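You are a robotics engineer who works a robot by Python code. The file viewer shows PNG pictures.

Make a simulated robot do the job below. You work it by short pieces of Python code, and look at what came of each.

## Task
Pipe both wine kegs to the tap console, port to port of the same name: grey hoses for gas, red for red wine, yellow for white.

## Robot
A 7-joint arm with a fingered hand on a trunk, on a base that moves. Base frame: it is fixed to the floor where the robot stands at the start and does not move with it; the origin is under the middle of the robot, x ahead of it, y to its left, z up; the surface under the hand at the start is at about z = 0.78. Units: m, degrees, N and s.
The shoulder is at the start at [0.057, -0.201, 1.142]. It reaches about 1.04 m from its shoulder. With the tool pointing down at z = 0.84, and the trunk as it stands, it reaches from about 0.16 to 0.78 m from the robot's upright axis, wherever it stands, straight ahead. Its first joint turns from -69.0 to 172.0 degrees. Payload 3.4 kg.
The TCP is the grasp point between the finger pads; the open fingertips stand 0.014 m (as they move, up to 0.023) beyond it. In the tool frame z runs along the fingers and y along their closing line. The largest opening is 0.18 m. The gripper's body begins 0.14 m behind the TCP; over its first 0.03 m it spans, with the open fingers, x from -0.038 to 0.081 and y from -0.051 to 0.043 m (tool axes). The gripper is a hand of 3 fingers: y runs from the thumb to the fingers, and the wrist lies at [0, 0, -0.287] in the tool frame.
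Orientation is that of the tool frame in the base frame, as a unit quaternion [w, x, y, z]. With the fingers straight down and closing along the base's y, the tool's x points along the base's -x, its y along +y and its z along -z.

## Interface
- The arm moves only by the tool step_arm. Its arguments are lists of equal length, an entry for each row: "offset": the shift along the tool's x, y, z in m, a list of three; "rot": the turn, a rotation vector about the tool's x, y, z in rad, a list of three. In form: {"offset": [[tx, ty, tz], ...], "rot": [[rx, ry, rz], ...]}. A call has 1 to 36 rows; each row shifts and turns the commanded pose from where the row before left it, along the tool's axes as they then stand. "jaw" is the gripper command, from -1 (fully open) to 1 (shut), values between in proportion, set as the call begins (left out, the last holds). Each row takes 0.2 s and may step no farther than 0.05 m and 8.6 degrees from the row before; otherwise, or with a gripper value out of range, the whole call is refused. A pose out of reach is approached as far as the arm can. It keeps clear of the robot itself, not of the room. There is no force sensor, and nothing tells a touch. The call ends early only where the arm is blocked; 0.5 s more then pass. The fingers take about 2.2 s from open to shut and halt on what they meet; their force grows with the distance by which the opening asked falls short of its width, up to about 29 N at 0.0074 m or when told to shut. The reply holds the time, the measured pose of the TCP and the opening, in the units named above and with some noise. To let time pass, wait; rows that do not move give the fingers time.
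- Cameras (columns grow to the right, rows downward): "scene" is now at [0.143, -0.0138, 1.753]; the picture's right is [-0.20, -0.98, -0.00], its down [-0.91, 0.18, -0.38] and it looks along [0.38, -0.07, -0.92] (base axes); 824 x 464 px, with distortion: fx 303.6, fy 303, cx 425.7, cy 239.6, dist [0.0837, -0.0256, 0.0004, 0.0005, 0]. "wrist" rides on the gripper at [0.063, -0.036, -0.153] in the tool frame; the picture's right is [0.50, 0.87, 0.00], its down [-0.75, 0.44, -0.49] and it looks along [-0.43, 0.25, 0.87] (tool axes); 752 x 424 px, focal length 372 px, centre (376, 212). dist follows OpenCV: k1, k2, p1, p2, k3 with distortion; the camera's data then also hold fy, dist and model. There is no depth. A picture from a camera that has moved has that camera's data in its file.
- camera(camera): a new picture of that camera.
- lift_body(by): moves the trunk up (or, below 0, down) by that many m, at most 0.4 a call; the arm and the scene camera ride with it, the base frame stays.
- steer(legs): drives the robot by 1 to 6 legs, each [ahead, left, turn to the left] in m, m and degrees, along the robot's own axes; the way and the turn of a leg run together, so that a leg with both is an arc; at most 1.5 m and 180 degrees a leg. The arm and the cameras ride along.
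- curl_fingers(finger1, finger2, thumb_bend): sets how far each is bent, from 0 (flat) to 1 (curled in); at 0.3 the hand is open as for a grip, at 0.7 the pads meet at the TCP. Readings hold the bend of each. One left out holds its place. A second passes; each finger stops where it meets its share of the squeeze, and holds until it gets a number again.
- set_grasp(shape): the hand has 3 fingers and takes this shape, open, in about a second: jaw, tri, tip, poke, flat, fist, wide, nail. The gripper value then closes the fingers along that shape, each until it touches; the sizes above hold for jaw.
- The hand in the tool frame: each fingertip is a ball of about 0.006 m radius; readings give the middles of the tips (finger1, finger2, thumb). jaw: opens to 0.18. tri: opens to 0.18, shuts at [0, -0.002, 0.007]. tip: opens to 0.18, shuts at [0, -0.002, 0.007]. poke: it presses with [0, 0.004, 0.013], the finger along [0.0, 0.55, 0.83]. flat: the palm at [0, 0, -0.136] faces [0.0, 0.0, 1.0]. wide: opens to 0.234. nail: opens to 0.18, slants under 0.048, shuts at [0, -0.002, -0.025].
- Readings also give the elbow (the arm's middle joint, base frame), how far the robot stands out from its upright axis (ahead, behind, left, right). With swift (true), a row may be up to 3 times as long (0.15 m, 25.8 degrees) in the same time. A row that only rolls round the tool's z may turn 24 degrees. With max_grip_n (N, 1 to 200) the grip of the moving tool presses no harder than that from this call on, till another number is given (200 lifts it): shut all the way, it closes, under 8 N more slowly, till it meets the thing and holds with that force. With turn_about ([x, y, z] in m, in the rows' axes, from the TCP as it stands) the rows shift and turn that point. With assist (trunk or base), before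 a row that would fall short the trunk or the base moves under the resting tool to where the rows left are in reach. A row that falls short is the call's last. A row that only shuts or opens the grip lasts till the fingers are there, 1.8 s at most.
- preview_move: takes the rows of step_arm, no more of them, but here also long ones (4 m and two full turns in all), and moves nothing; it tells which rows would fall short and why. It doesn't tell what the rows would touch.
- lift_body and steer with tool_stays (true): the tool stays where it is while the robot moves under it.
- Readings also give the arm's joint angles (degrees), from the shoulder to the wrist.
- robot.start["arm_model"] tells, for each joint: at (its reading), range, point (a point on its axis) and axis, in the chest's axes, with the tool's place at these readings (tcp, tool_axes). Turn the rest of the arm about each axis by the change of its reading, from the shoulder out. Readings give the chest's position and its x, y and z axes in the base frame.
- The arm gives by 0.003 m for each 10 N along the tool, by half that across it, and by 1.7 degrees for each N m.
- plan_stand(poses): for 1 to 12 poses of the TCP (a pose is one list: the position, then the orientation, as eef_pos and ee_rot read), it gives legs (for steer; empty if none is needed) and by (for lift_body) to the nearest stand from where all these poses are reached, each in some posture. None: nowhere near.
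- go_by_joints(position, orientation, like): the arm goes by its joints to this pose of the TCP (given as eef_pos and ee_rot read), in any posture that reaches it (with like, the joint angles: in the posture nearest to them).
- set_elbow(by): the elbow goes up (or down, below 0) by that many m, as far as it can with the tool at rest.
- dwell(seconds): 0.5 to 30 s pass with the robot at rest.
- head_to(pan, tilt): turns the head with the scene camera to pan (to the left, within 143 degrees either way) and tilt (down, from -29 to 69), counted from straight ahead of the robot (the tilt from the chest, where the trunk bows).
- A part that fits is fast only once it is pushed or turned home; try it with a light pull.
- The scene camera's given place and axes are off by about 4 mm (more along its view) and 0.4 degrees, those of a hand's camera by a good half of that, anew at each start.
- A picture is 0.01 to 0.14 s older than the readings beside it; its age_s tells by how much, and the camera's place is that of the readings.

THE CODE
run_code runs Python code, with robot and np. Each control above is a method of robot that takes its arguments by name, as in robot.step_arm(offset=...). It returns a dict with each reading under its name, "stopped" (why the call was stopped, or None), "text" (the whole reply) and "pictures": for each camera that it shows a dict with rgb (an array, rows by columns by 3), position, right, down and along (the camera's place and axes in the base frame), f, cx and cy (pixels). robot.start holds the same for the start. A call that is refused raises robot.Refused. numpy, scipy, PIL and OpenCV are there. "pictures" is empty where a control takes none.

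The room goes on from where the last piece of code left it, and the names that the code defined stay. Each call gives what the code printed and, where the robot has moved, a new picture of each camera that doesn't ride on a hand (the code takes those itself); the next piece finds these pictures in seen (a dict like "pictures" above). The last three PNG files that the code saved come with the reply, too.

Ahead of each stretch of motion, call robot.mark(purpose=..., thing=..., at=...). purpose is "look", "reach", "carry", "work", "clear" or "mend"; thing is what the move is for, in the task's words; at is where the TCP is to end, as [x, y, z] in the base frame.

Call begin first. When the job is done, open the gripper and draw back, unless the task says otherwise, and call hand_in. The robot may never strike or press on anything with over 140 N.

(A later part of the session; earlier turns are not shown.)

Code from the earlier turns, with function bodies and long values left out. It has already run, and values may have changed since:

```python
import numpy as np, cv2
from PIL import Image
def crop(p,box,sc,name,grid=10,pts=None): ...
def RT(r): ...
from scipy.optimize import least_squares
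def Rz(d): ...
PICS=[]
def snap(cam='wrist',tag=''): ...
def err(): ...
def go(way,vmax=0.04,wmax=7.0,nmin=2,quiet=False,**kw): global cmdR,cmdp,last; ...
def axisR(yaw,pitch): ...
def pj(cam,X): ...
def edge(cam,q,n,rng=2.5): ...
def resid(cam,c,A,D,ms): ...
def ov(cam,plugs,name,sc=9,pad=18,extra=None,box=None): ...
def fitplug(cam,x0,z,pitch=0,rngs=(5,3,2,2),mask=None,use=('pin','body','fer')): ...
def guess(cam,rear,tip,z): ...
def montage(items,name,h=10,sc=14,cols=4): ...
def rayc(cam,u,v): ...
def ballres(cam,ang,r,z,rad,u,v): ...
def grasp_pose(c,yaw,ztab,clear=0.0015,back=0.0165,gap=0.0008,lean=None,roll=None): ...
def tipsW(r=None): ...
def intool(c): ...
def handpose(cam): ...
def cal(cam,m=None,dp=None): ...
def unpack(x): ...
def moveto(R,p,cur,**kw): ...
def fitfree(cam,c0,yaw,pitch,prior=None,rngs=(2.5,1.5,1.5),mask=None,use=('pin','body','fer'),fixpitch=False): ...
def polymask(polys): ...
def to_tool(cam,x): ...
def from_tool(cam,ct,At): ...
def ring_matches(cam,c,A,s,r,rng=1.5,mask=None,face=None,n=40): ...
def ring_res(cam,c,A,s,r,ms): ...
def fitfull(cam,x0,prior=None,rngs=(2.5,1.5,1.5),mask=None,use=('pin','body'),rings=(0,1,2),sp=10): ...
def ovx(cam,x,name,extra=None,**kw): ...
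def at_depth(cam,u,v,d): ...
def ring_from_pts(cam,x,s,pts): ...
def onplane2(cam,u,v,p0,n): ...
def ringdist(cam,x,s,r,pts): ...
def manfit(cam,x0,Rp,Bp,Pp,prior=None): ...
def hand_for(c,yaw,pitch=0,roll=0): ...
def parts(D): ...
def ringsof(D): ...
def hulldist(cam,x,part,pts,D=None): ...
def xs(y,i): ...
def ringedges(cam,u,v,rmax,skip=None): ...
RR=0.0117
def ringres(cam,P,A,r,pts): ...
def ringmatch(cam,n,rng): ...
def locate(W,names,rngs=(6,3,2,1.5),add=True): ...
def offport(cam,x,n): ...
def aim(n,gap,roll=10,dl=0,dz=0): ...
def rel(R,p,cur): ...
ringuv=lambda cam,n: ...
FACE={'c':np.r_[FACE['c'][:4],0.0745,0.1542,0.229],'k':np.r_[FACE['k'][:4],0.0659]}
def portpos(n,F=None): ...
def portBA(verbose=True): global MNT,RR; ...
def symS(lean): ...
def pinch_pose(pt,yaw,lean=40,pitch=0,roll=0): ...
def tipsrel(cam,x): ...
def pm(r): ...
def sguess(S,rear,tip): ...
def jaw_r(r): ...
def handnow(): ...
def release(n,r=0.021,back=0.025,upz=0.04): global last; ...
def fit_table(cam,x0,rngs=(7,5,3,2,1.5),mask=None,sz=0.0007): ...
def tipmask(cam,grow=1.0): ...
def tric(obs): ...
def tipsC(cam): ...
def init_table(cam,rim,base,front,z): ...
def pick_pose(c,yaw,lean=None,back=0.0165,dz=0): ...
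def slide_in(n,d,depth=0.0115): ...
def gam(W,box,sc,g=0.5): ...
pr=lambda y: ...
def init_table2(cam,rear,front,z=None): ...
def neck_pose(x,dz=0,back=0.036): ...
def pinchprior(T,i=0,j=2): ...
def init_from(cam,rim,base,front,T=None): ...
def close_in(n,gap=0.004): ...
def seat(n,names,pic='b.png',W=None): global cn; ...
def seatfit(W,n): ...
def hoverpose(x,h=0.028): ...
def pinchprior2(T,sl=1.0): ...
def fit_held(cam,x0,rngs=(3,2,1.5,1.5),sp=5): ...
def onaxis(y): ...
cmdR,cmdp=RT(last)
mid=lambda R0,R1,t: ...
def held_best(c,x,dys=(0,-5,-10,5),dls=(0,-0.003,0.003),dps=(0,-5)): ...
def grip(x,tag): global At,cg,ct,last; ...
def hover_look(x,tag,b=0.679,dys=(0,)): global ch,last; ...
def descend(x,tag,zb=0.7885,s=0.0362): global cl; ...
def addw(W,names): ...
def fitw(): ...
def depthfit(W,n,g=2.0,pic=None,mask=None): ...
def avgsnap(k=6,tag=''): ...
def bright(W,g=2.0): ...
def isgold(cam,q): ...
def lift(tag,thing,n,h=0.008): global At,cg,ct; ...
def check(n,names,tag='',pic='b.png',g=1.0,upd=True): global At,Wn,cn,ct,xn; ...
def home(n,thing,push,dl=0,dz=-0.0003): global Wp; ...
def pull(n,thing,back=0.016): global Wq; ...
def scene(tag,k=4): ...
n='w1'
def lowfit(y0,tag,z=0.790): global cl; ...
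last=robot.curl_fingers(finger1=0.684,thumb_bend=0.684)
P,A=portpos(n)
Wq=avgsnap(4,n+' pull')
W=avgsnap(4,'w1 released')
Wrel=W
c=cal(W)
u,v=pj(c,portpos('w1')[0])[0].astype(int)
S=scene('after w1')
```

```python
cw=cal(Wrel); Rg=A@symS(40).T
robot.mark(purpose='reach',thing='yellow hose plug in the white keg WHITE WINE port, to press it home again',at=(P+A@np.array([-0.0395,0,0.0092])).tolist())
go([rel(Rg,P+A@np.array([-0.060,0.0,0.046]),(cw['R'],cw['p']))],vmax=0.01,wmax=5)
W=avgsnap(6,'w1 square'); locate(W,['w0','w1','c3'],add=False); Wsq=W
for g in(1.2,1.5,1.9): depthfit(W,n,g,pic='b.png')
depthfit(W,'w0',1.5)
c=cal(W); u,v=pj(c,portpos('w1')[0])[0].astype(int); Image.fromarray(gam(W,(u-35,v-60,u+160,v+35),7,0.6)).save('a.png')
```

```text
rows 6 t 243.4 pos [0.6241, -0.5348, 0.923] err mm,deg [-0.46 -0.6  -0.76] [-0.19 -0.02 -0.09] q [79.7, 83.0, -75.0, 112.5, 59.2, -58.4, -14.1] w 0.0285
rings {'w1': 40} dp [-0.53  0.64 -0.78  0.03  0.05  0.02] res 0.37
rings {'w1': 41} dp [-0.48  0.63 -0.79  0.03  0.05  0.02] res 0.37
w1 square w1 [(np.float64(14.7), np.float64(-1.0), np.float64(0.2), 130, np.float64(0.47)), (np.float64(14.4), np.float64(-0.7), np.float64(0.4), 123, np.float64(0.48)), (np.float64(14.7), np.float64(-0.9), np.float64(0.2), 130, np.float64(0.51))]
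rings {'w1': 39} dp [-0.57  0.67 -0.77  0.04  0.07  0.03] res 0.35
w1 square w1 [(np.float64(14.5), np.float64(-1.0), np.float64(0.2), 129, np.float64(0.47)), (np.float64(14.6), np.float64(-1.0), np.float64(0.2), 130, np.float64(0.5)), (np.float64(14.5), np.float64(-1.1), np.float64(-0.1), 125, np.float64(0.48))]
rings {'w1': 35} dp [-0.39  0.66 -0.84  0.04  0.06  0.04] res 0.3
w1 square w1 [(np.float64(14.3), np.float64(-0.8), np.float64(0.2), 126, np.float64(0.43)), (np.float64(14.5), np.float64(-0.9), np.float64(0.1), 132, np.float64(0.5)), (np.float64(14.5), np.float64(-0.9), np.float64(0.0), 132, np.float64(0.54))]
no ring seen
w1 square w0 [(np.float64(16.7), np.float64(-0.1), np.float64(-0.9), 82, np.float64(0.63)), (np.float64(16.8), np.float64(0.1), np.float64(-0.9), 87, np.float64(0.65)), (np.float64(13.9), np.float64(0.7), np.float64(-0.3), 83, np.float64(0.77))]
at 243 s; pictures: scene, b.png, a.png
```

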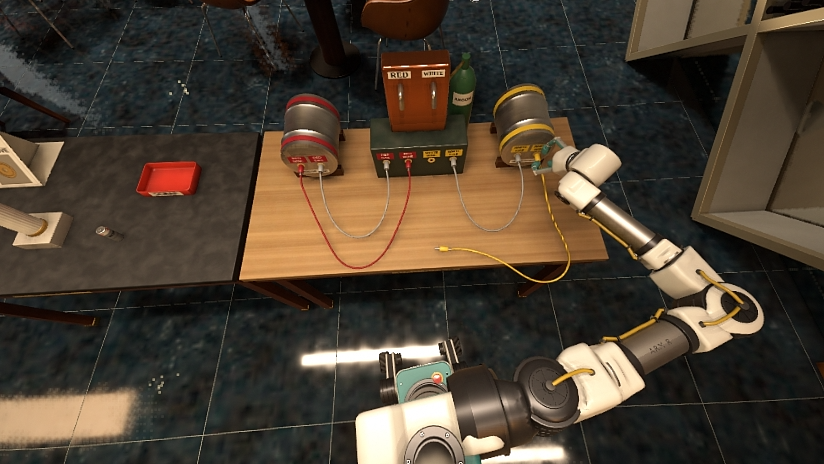

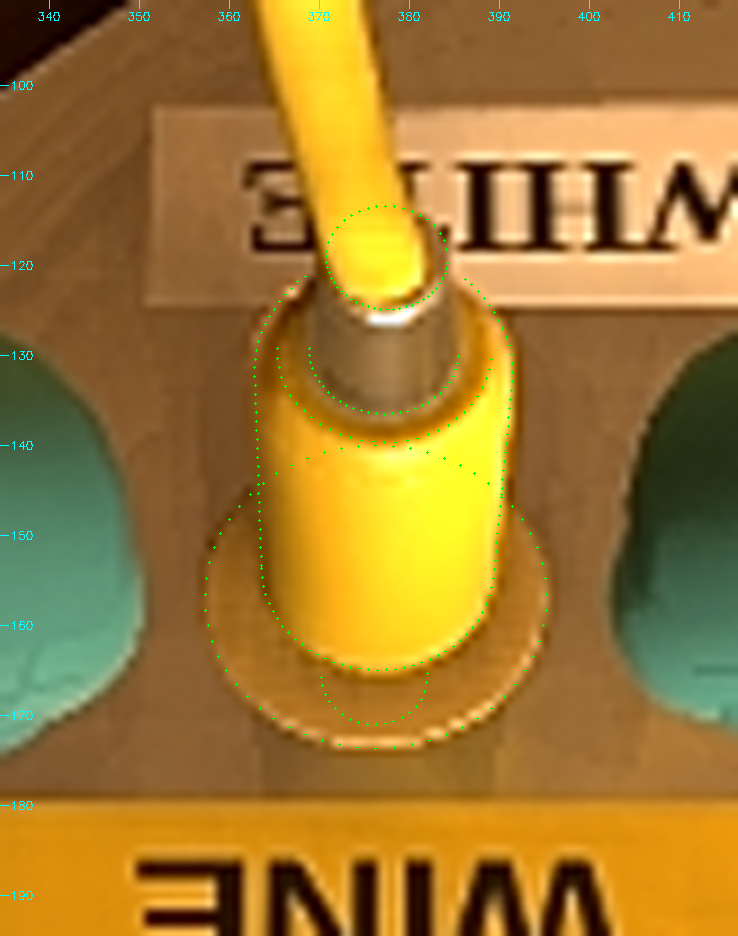

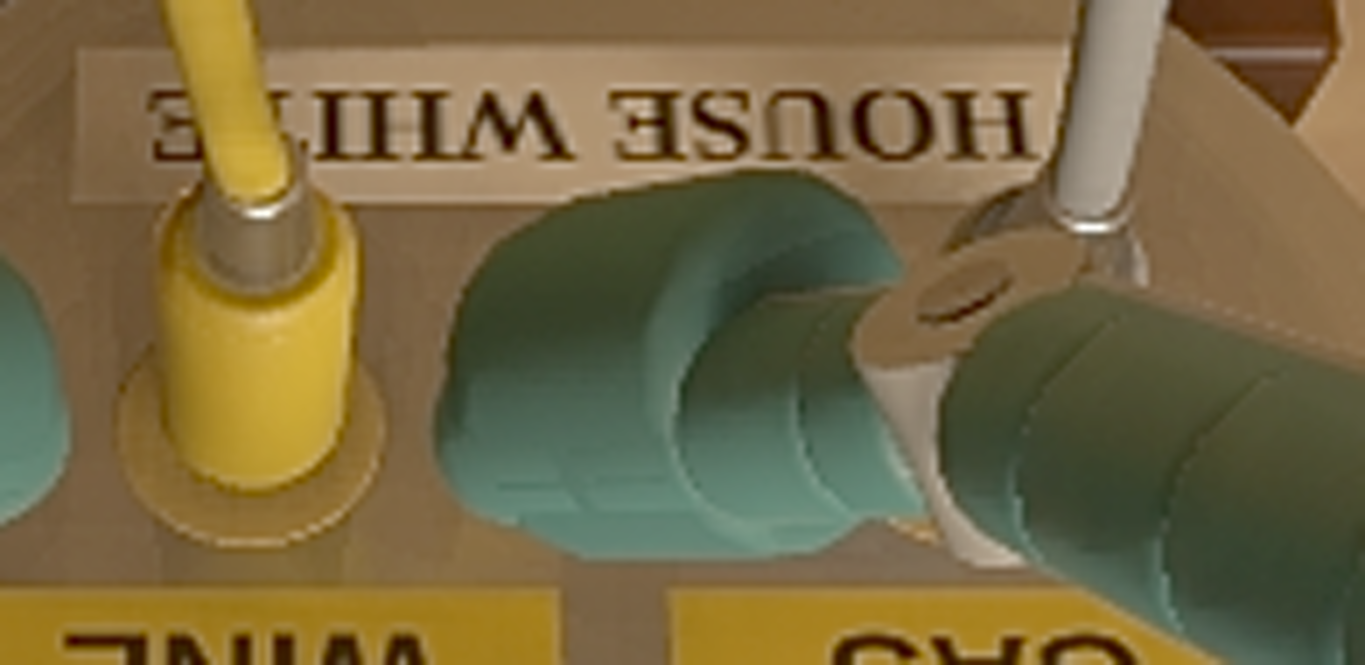

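```python
cw=cal(Wsq); cur=(cw['R'],cw['p'])
robot.mark(purpose='mend',thing='yellow hose plug in the white keg WHITE WINE port: not home, press it again',at=(P+A@np.array([-0.0402,0,0.009])).tolist())
go([rel(Rg,P+A@np.array([-0.046,0.0,0.021]),cur),rel(Rg,P+A@np.array([-0.0402,0.0,0.009]),cur)],vmax=0.009)
Wn=avgsnap(3,'w1 regrip'); locate(Wn,['w0','w1','c3'],add=False); cn=cal(Wn); depthfit(Wn,n,1.6,pic='b.png'); print((cn['p']-P)@A*1000, ((tipsC(cn)-P)@A*1000).round(1).tolist())
```

```text
rows 7 t 245.1 pos [0.6449, -0.538, 0.8849] err mm,deg [ 0.21 -1.14 -1.07] [ 0.36  0.23 -0.16] q [76.5, 80.0, -76.2, 107.9, 56.8, -54.0, -13.6] w 0.0285
rings {'w0': 30, 'w1': 19} dp [-0.45  1.21 -0.9  -0.06  0.02  0.09] res 0.39
rings {'w1': 21} dp [-0.28  1.14 -0.82  0.02  0.05  0.05] res 0.46
w1 regrip w1 [(np.float64(15.4), np.float64(-1.2), np.float64(0.5), 138, np.float64(0.49)), (np.float64(14.7), np.float64(-1.1), np.float64(0.0), 142, np.float64(0.51)), (np.float64(15.9), np.float64(-1.3), np.float64(0.7), 133, np.float64(0.48))]
[-39.664    0.6357   8.8784] [[-43.0, 18.9, -2.9], [-19.9, 0.5, 16.8], [-41.8, -18.2, -3.8]]
at 245 s; pictures: scene, b.png
```

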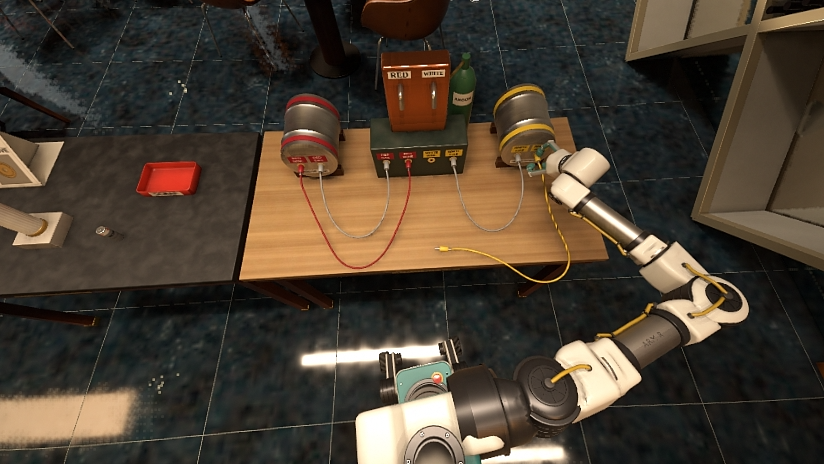

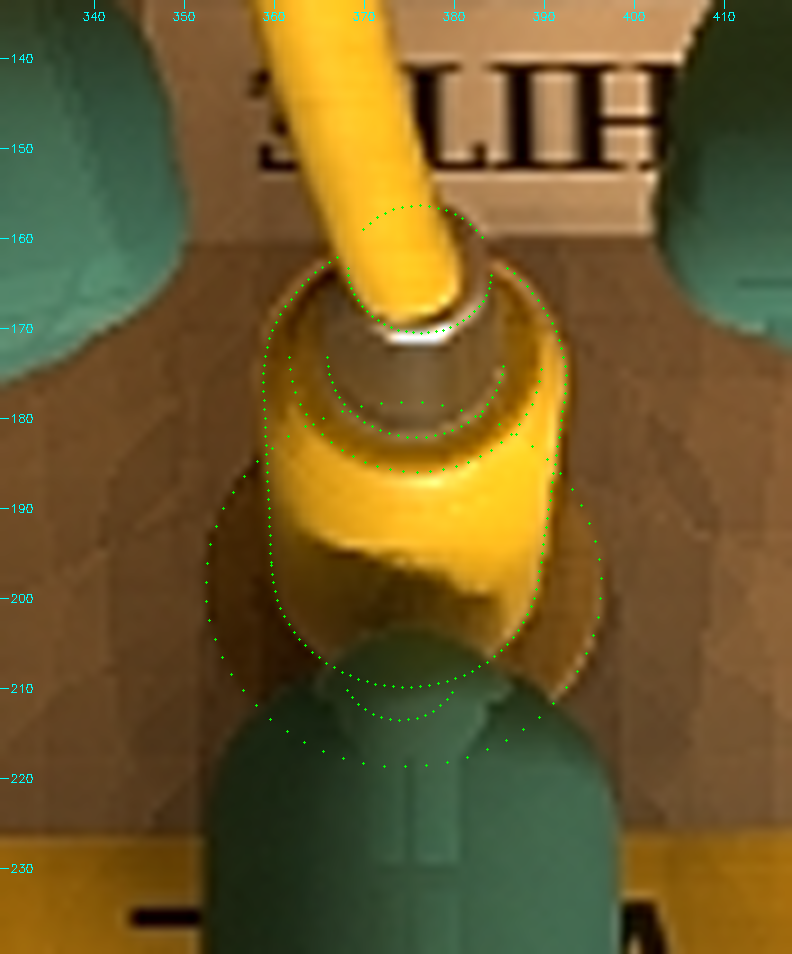

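```python
last=robot.curl_fingers(finger1=0.70,thumb_bend=0.70); print(last['bend'],last['fingertips'],((RT(last)[1]-P)@A*1000).round(1))
W0=snap(tag='w1 pinch')
home(n,'yellow hose plug in the white keg WHITE WINE port',0.0125,dl=0.0,dz=0.0)
Image.fromarray(np.hstack([gam(w,(340,140,410,235),9,0.5) for w in (W0,Wp)])).save('a.png')
```

```text
[0.68, 0.64, 0.7] [[0.0081, 0.0054, 0.0094], [-0.0176, 0.0101, 0.0065], [-0.0002, -0.0075, 0.0076]] [-40.6  -1.3   9.6]
rows 7 t 248.2 pos [0.652, -0.5409, 0.8852] err mm,deg [-5.05 -2.18 -0.77] [ 0.33  0.51 -0.15] q [81.6, 78.9, -81.1, 105.9, 58.2, -54.0, -14.3] w 0.0011
TCP [-31.3  -2.6   9.8] lag [-4.7 -2.9 -0.8] [0.68, 0.64, 0.69] [[0.0085, 0.0055, 0.0066], [-0.0176, 0.0101, 0.0065], [-0.0004, -0.0089, 0.0073]]
rings {'w1': 17} dp [-0.24  1.15 -1.19  0.01  0.04  0.03] res 0.31
w1 home w1 [(np.float64(17.9), np.float64(0.5), np.float64(-0.0), 52, np.float64(0.17)), (np.float64(17.8), np.float64(0.4), np.float64(-0.2), 53, np.float64(0.31)), (np.float64(18.1), np.float64(0.3), np.float64(3.7), 40, np.float64(0.3))]
at 248 s; pictures: scene, b.png, a.png
```

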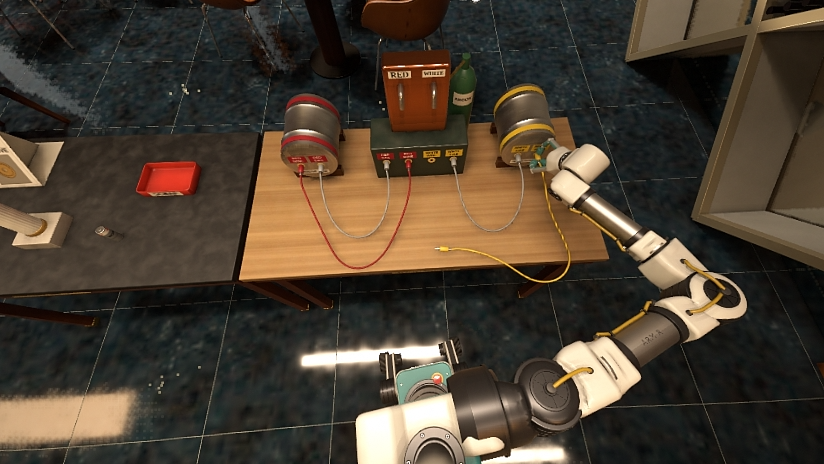

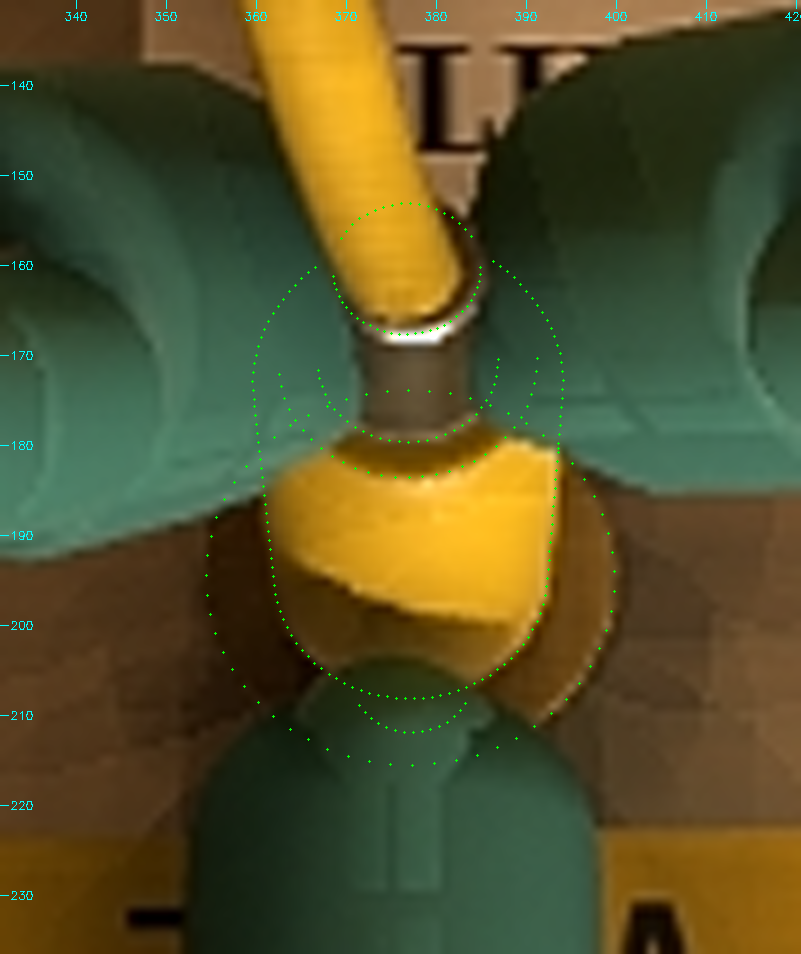

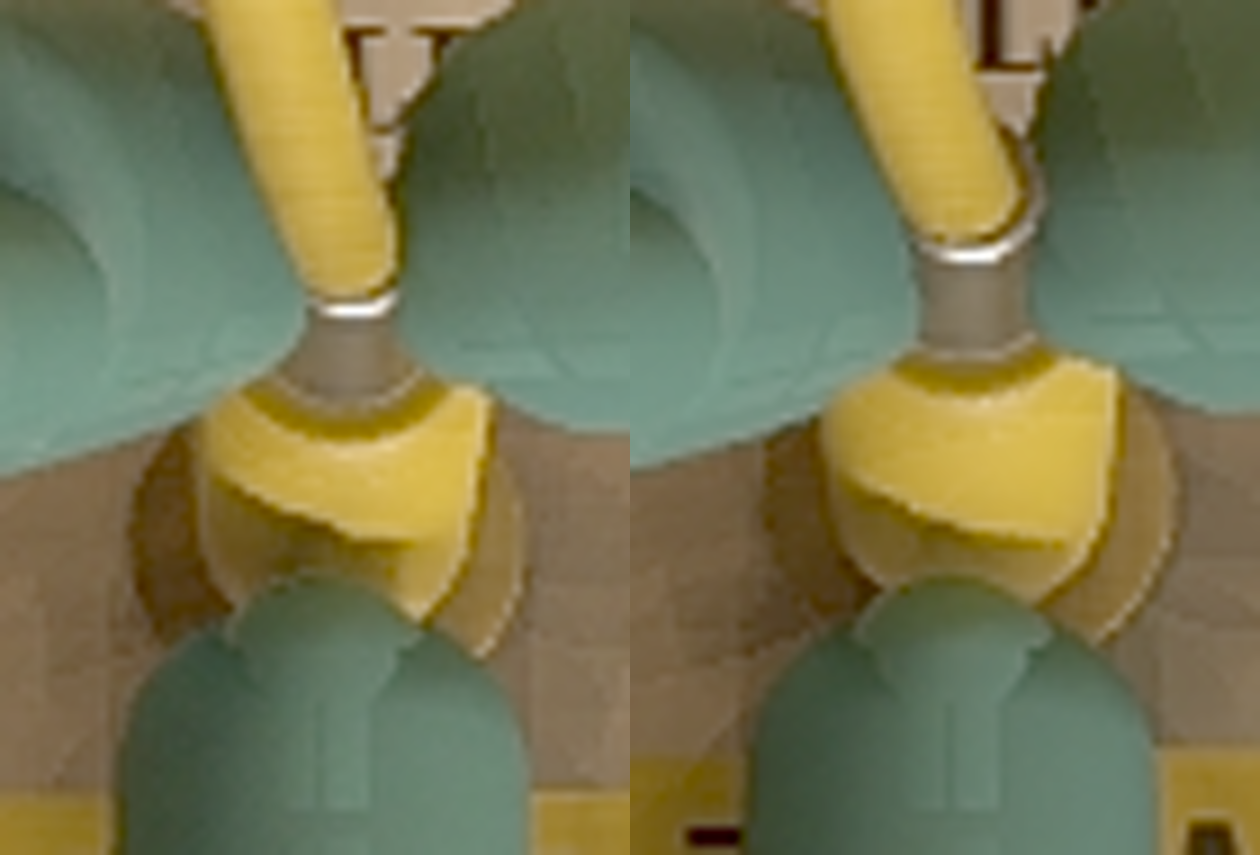

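```python
Wn['dp']=Wp['dp']; Wp1=Wp
home(n,'yellow hose plug in the white keg WHITE WINE port',0.003,dl=-0.0005,dz=0.0)
Image.fromarray(np.hstack([gam(w,(340,140,410,235),9,0.5) for w in (Wp1,Wp)])).save('a.png')
```

```text
rows 3 t 249.1 pos [0.6503, -0.5401, 0.8836] err mm,deg [-9.64 -0.44 -2.37] [ 0.2   0.69 -0.32] q [81.6, 78.8, -81.1, 105.7, 58.3, -54.2, -14.5] w 0.0005
TCP [-33.1  -2.1   8.2] lag [-9.5 -1.9 -2.4] [0.68, 0.64, 0.7] [[0.0077, 0.0062, 0.0074], [-0.0176, 0.0101, 0.0065], [0.0, -0.0066, 0.0075]]
rings {'w1': 13} dp [-0.14  0.8  -0.46  0.01  0.02  0.03] res 0.28
w1 home w1 [(np.float64(17.7), np.float64(0.2), np.float64(-0.2), 41, np.float64(0.28)), (np.float64(17.6), np.float64(0.2), np.float64(-0.2), 41, np.float64(0.28)), (np.float64(17.8), np.float64(0.3), np.float64(3.8), 32, np.float64(0.27))]
at 249 s; pictures: scene, b.png, a.png
```

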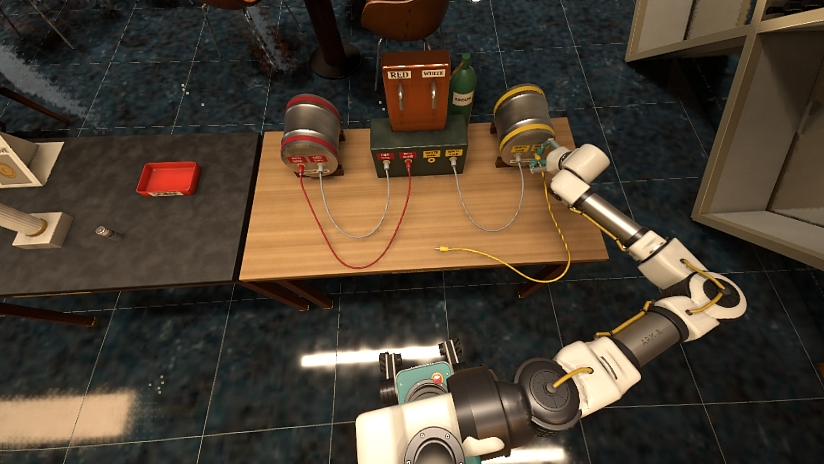

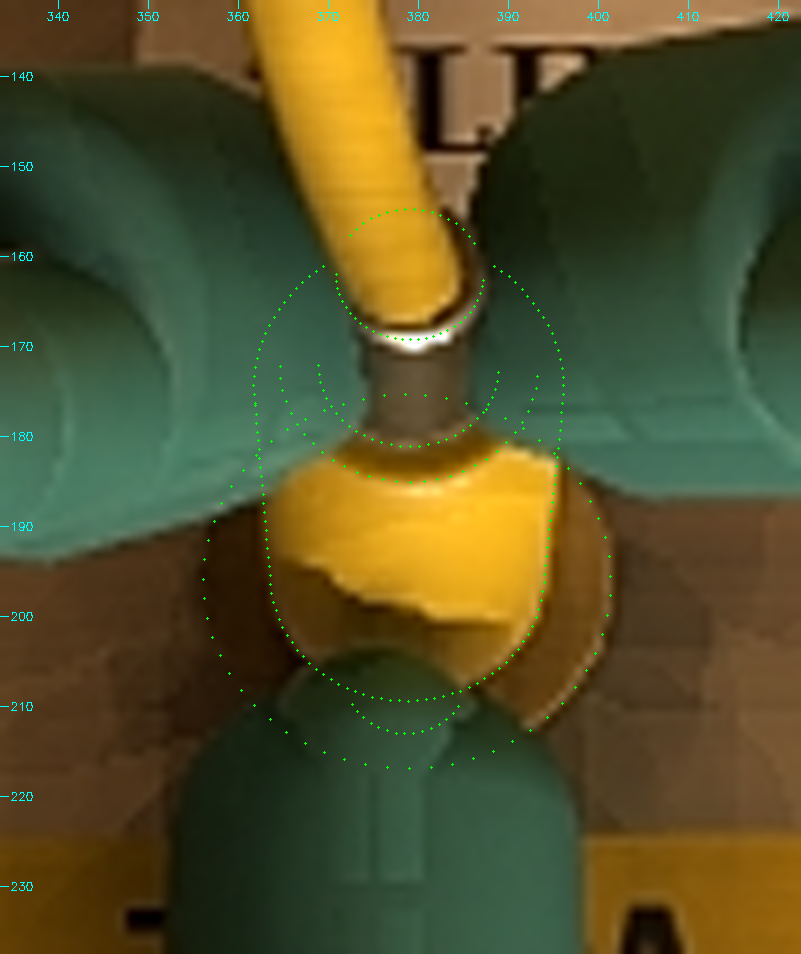

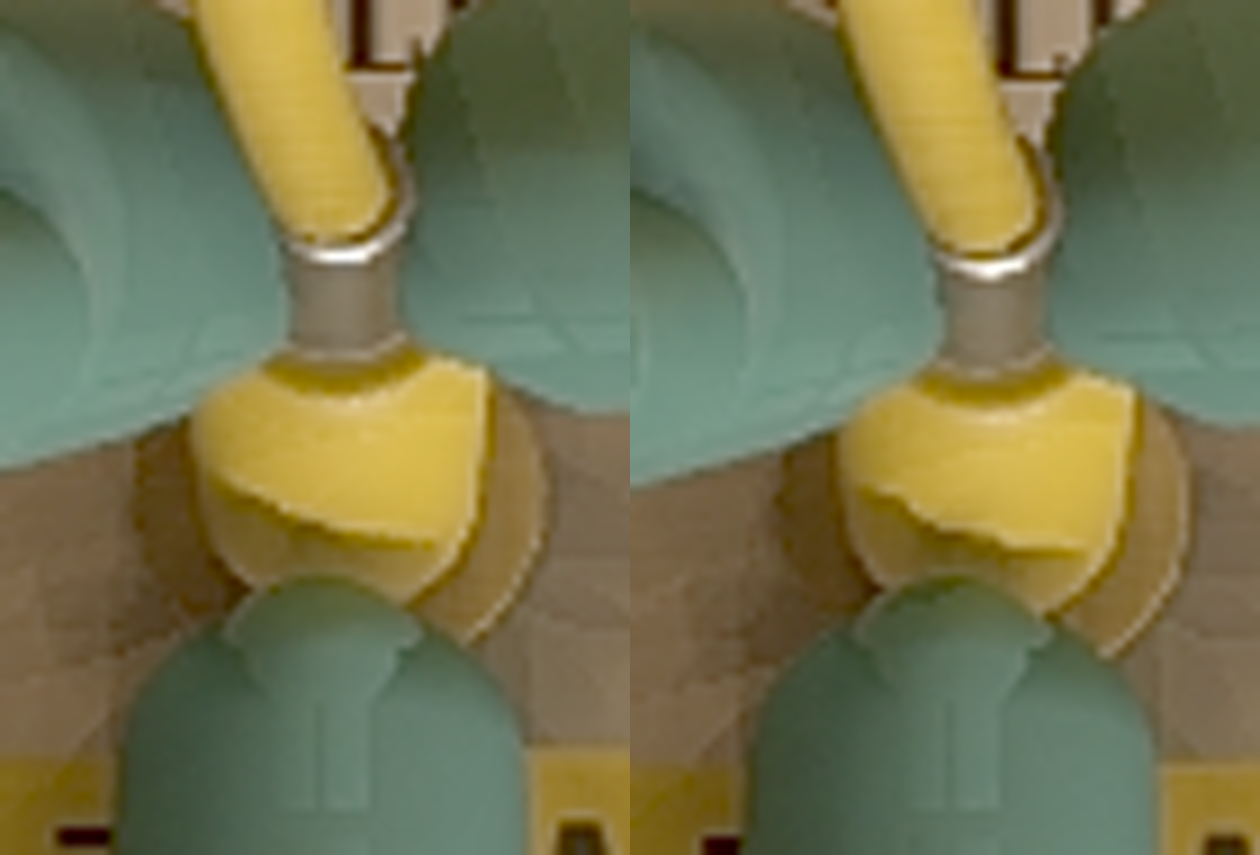

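```python
pull(n,'yellow hose plug in the white keg WHITE WINE port',0.0178)
```

```text
rows 6 t 250.7 pos [0.6452, -0.5391, 0.8825] err mm,deg [ 2.86 -2.09 -3.47] [ 0.08 -0.06 -0.02] q [80.8, 80.6, -80.8, 108.4, 56.6, -53.3, -12.8] w 0.0001
TCP [-38.3  -1.8   7.1] lag [ 3.1 -1.6 -3.5] [0.69, 0.64, 0.7] [[0.0045, 0.0095, 0.0074], [-0.0176, 0.0101, 0.0065], [-0.0005, -0.0037, 0.0078]]
rings {'w1': 8} dp [-0.1   0.31 -0.31  0.    0.01  0.01] res 0.13
w1 pull w1 [(np.float64(6.5), np.float64(-2.0), np.float64(-5.2), 26, np.float64(0.23)), (np.float64(18.5), np.float64(-2.5), np.float64(-1.0), 34, np.float64(0.45)), (np.float64(19.9), np.float64(-3.0), np.float64(0.1), 35, np.float64(0.53))]
at 251 s; pictures: scene, b.png, a.png
```

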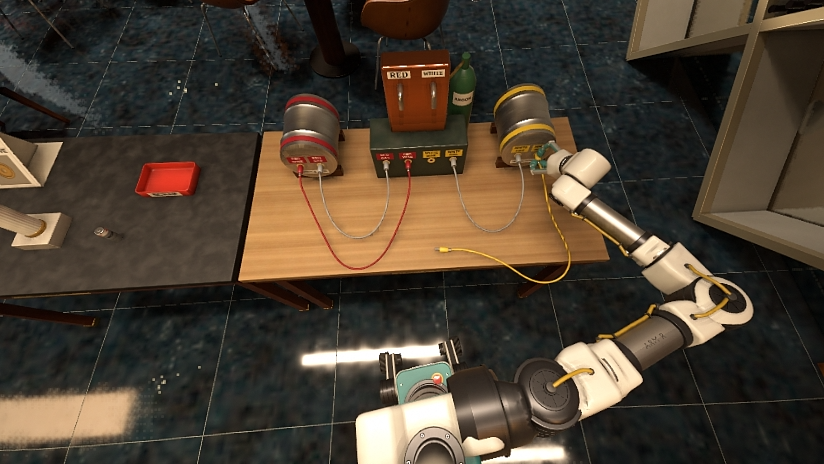

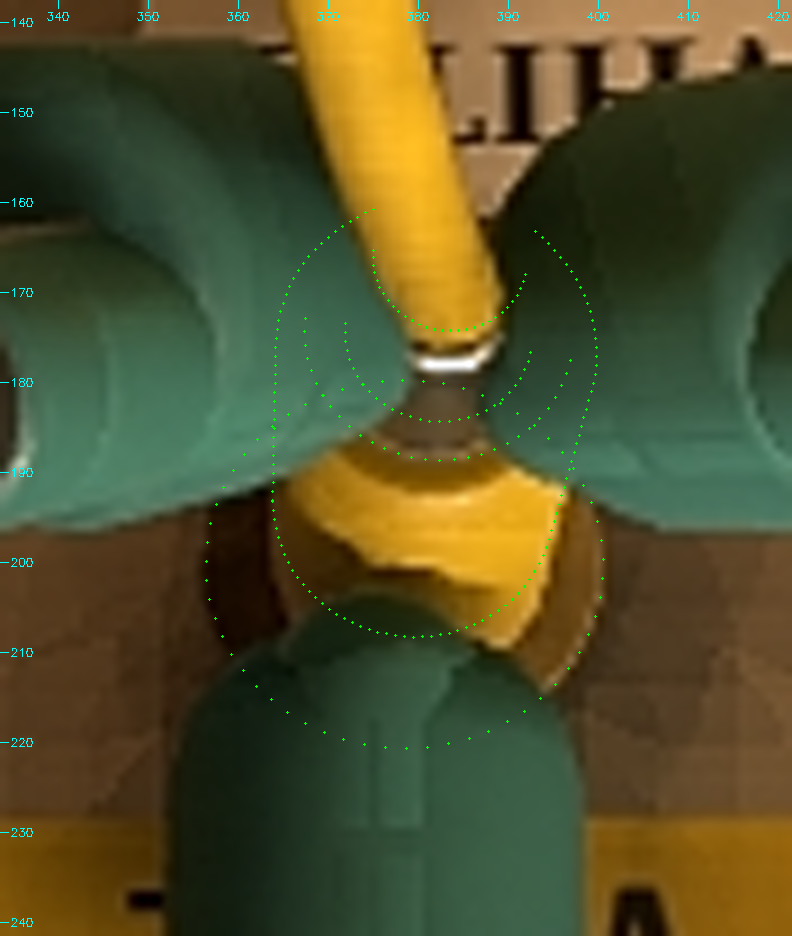

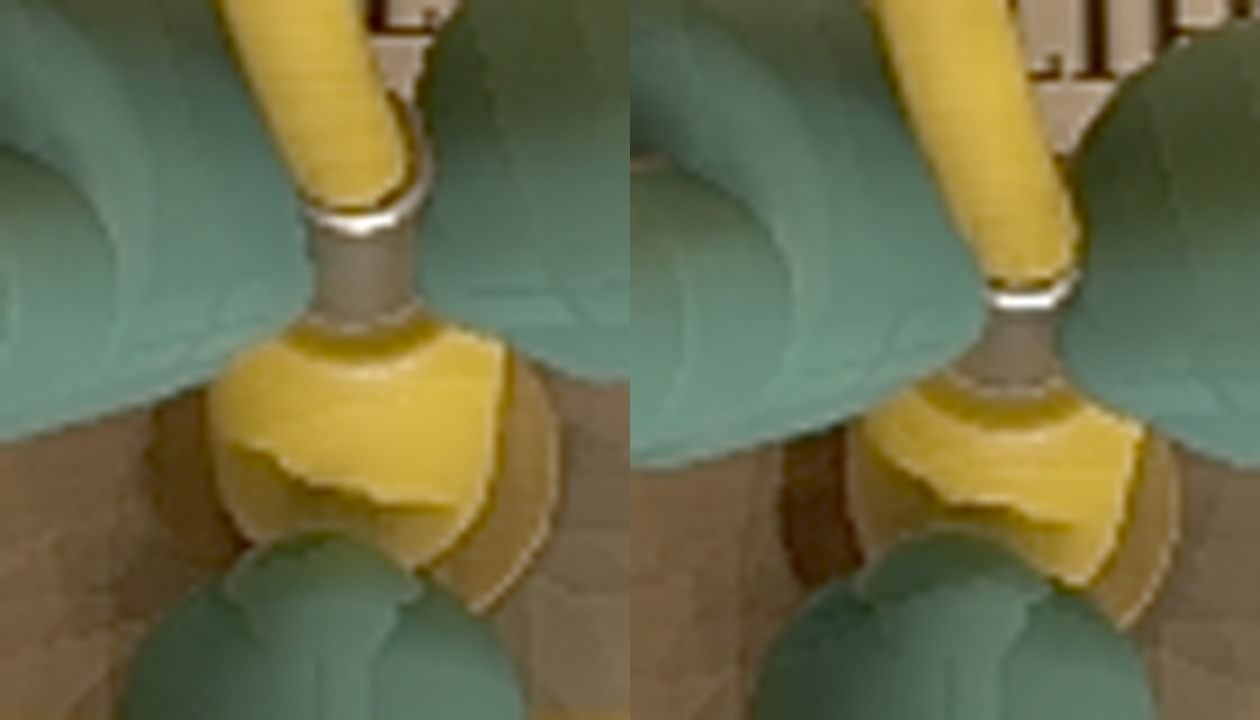

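```python
release(n,r=0.0205,back=0.022,upz=0.04)
W=avgsnap(6,'w1 released2'); locate(W,['w0','w1','c3'],add=False); Wrel2=W
for g in(1.2,1.6): depthfit(W,n,g,pic='b.png')
c=cal(W); u,v=pj(c,portpos('w1')[0])[0].astype(int); Image.fromarray(gam(W,(u-35,v-60,u+160,v+35),7,0.6)).save('a.png')
S=scene('after w1'); crop(S,(428,233,478,263),24,'c.png',grid=5)
```

```text
None 251.9 (array([ 0.3157, -1.6544, -1.3734]), array([ 0.2547,  0.0169, -0.0755])) [[0.0185, 0.0101, 0.0066], [-0.0176, 0.0101, 0.0065], [0.0, -0.0218, 0.0078]]
rings {'w1': 40} dp [-0.92  2.04 -0.96  0.11  0.12  0.11] res 0.43
rings {'w1': 39} dp [-0.78  2.01 -1.01  0.11  0.1   0.11] res 0.43
w1 released2 w1 [(np.float64(16.8), np.float64(-1.5), np.float64(-0.4), 129, np.float64(0.47)), (np.float64(17.3), np.float64(-1.5), np.float64(0.2), 130, np.float64(0.53)), (np.float64(17.1), np.float64(-1.5), np.float64(0.1), 128, np.float64(0.56))]
rings {'w1': 35} dp [-0.83  2.03 -0.97  0.11  0.1   0.12] res 0.41
w1 released2 w1 [(np.float64(17.1), np.float64(-1.5), np.float64(0.0), 129, np.float64(0.46)), (np.float64(17.2), np.float64(-1.5), np.float64(0.2), 130, np.float64(0.5)), (np.float64(17.4), np.float64(-1.3), np.float64(1.3), 122, np.float64(0.51))]
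at 252 s; pictures: scene, b.png, a.png, c.png
```

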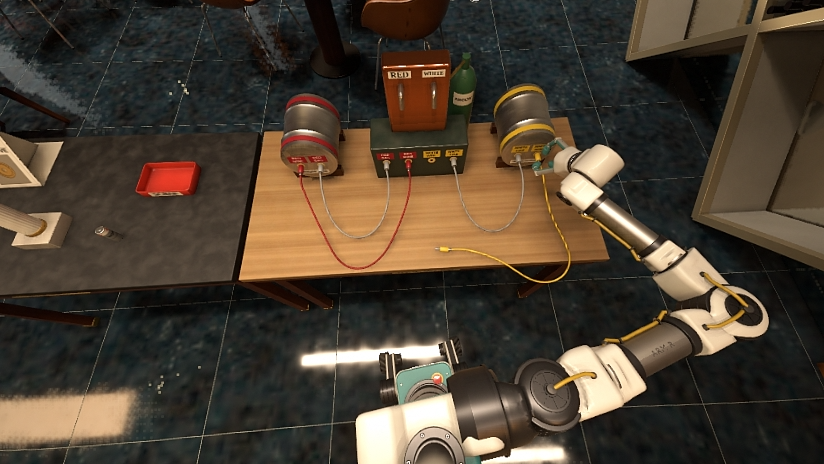

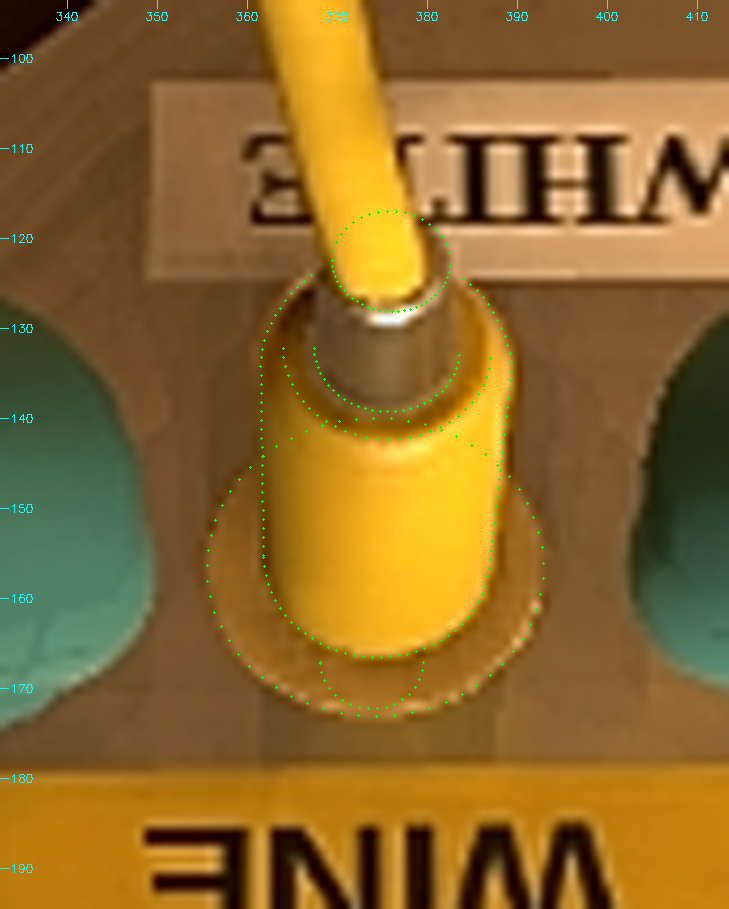

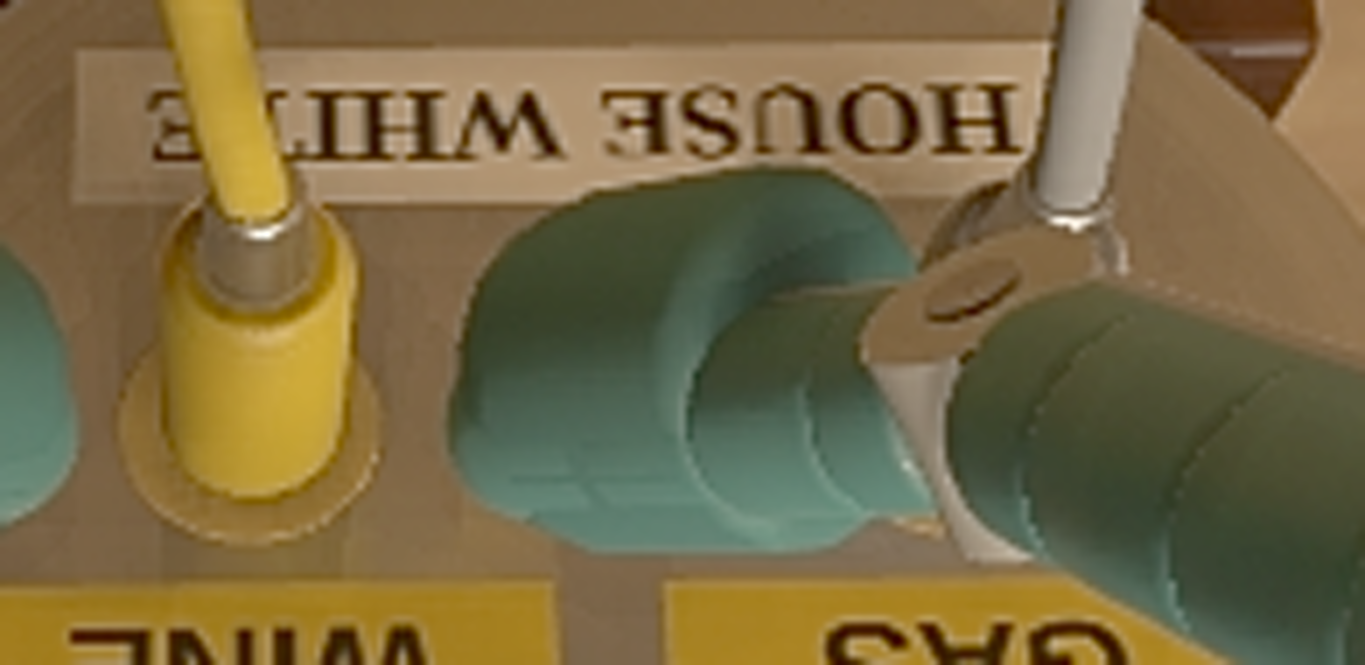

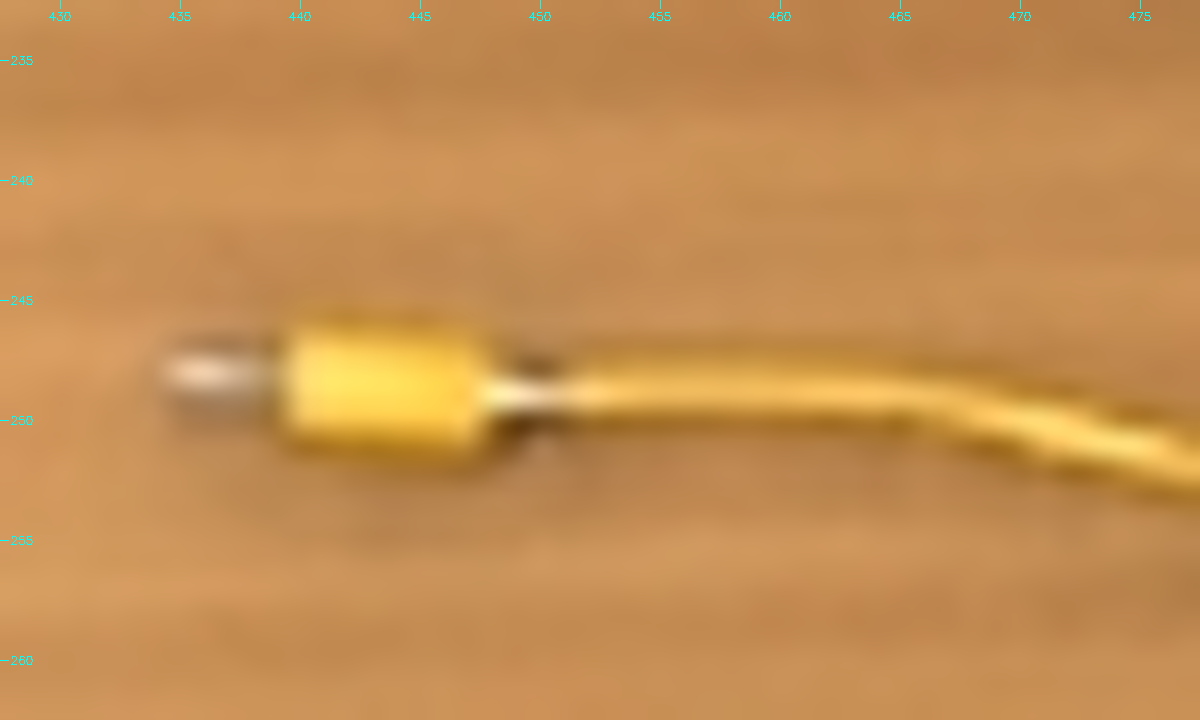

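```python
tagidx=lambda t:[i for i,p in enumerate(PICS) if p['tag']==t][-1]
since={'c0':18,'k1':49,'k0':tagidx('k0 released'),'w0':tagidx('w0 released'),'c3':tagidx('c3 released'),'c1':tagidx('c1 released')}
V={}
for k,i0 in since.items():
    P_,A_=portpos(k); V[k]=[]
    for i in range(i0,len(PICS)):
        p=PICS[i]
        if p['cam']!='wrist': continue
        c=cal(p); v=P_-c['position']; D=np.linalg.norm(v)
        if v@c['along']<0.05: continue
        u=pj(c,P_)[0]
        if not(20<u[0]<732 and 20<u[1]<404): continue
        ang=np.degrees(np.arccos(v@A_[:,0]/D)); sens=np.linalg.norm(pj(c,P_+A_[:,0]*0.001)[0]-u)
        m=ringmatch(cal(bright(p,1.2)),k,4)
        if len(m)>=14: V[k].append((sens,i,len(m),ang,D,u))
    V[k].sort(key=lambda t:-t[0]); print(k,[(i,PICS[i]['tag'],round(s,2),m,int(a)) for s,i,m,a,D,u in V[k][:9]])
```

```text
c0 [(104, 'c3', np.float64(1.53), 30, 50), (103, 'c3', np.float64(1.39), 26, 48), (76, 'grip g2 far', np.float64(1.38), 23, 62), (75, 'low g2 far', np.float64(1.38), 21, 62), (80, 'grip g2 far again', np.float64(1.35), 24, 59), (79, 'low g2 far again', np.float64(1.35), 27, 59), (81, 'lift g2 far', np.float64(1.34), 23, 59), (34, 'open b', np.float64(1.34), 25, 40), (74, 'hover g2 far', np.float64(1.33), 24, 62)]
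k1 [(123, 'c1 released', np.float64(1.37), 21, 56), (66, 'k0 regrip', np.float64(0.83), 20, 27), (49, 'seat k1', np.float64(0.67), 22, 26), (61, 'k0', np.float64(0.5), 19, 17)]
k0 [(71, 'k0 released', np.float64(0.74), 26, 30)]
w0 [(108, 'c3 released', np.float64(1.4), 28, 46), (146, 'w1 home', np.float64(1.02), 23, 36), (145, 'w1 home', np.float64(1.0), 28, 36), (147, 'w1 pull', np.float64(0.96), 30, 35), (144, 'w1', np.float64(0.93), 31, 34), (157, 'w1 home', np.float64(0.92), 14, 29), (137, 'y mid', np.float64(0.87), 28, 33), (155, 'w1 pinch', np.float64(0.86), 14, 28), (154, 'w1 regrip', np.float64(0.86), 32, 28)]
c3 [(121, 'c1 home', np.float64(1.64), 29, 40), (120, 'c1 home', np.float64(1.55), 29, 39), (147, 'w1 pull', np.float64(1.54), 31, 60), (144, 'w1', np.float64(1.48), 31, 60), (122, 'c1 pull', np.float64(1.45), 22, 38), (119, 'c1', np.float64(1.39), 29, 37), (143, 'w1', np.float64(1.36), 26, 58), (140, 'w1', np.float64(1.27), 30, 57), (118, 'c1', np.float64(1.22), 34, 35)]
c1 [(136, 'lift y far 2', np.float64(1.31), 22, 49), (134, 'y far low4', np.float64(1.31), 20, 49), (132, 'y far low2', np.float64(1.3), 18, 49), (133, 'y far low3', np.float64(1.3), 21, 49), (131, 'lift y far', np.float64(1.28), 19, 49), (128, 'hover y far', np.float64(1.24), 28, 48), (123, 'c1 released', np.float64(0.69), 20, 28)]
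at 252 s; pictures: none, as the robot has not moved
```

```python
def sidefit(W,k,g=1.2):
    B=bright(W,g); P_,A_=portpos(k); yw=FACE[k[0]][3]; dp=np.array(W.get('dp',np.zeros(6)),float)
    for rng in (5,3,2,1.5):
        m=ringmatch(cal(B,dp=dp),k,rng)
        if len(m)<8: return None
        dp=least_squares(lambda d:np.r_[(lambda r:np.sign(r)*np.sqrt(np.log1p(r**2)))((ringres(cal(B,dp=d),P_,A_,RR,m)-0.18)/0.5),d/([.0015]*3+[.001]*3)],dp,x_scale=1e-3).x
    c=cal(B,dp=dp); out=[]
    for dep in (13,14.5,16,17.5,19):
        def pr(y):
            A2=axisR(y[3],y[4]); t=((P_-y[:3])@A_[:,0])/(A2[:,0]@A_[:,0]); return np.r_[((y[:3]+A2[:,0]*t-P_)@A_*1000)[1:]/0.08,(y[3]-yw)/0.5]
        try: xg=fitfull(c,np.r_[P_+A_[:,0]*(dep/1000-0.018),yw,0],prior=pr,rngs=(2.5,1.5,1.5),sp=0.5)
        except Exception: continue
        x=xg[0]; out.append((xg[2]*(1-xg[3]),x,round(float((x[:3]-P_)@A_[:,0])*1000+18,1),xg[2],round(float(xg[3]),2)))
    out.sort(key=lambda t:-t[0]); return c,out
tiles=[]
for k,ids in (('c0',(104,103,74)),('k1',(123,66,49)),('w0',(108,144,137)),('c3',(121,119,144)),('c1',(136,134,128))):
    row=[]
    for i in ids:
        r=sidefit(PICS[i],k)
        if r is None: print(k,i,'none'); row.append(np.zeros((260,420,3),np.uint8)); continue
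        c,out=r; print(k,i,[o[2:] for o in out[:3]])
        u,v=pj(c,portpos(k)[0]-portpos(k)[1][:,0]*0.012)[0]; M=np.array([[4.,0,210-4*u],[0,4.,130-4*v]])
        im=cv2.warpAffine((255*(PICS[i]['rgb']/255.)**0.6).astype(np.uint8),M,(420,260),flags=cv2.INTER_CUBIC); cv2.putText(im,f'{k} {i} {out[0][2]}',(3,14),0,0.5,(0,255,255),1); row.append(im)
    tiles.append(np.hstack(row))
Image.fromarray(np.vstack(tiles)).save('a.png')
```

```text
c0 104 [(17.6, 69, 0.47), (17.6, 69, 0.48), (17.6, 69, 0.48)]
c0 103 [(17.7, 130, 0.47), (17.6, 131, 0.48), (17.6, 129, 0.48)]
c0 74 [(17.7, 114, 0.58), (17.7, 117, 0.6), (17.7, 117, 0.6)]
k1 123 [(17.4, 53, 0.36), (17.5, 52, 0.37), (17.4, 52, 0.37)]
k1 66 [(16.9, 41, 0.48), (17.1, 41, 0.49), (17.1, 41, 0.51)]
k1 49 [(16.5, 124, 0.43), (16.5, 128, 0.47), (16.6, 127, 0.48)]
w0 108 [(17.7, 102, 0.39), (17.7, 103, 0.41), (17.7, 104, 0.44)]
w0 144 [(17.1, 111, 0.41), (17.0, 110, 0.44), (17.0, 110, 0.47)]
w0 137 [(17.0, 144, 0.48), (17.0, 141, 0.52), (17.1, 144, 0.53)]
c3 121 [(16.8, 142, 0.46), (16.8, 142, 0.46), (16.6, 116, 0.53)]
c3 119 [(16.7, 173, 0.53), (16.6, 173, 0.54), (16.6, 176, 0.56)]
c3 144 [(17.5, 61, 0.43), (17.5, 62, 0.47), (17.5, 62, 0.47)]
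c1 136 [(17.3, 141, 0.49), (17.2, 137, 0.49), (17.2, 135, 0.49)]
c1 134 [(17.4, 138, 0.52), (17.4, 136, 0.52), (17.4, 137, 0.53)]
c1 128 [(17.3, 131, 0.46), (17.3, 126, 0.45), (17.3, 133, 0.49)]
at 252 s; pictures: a.png
```

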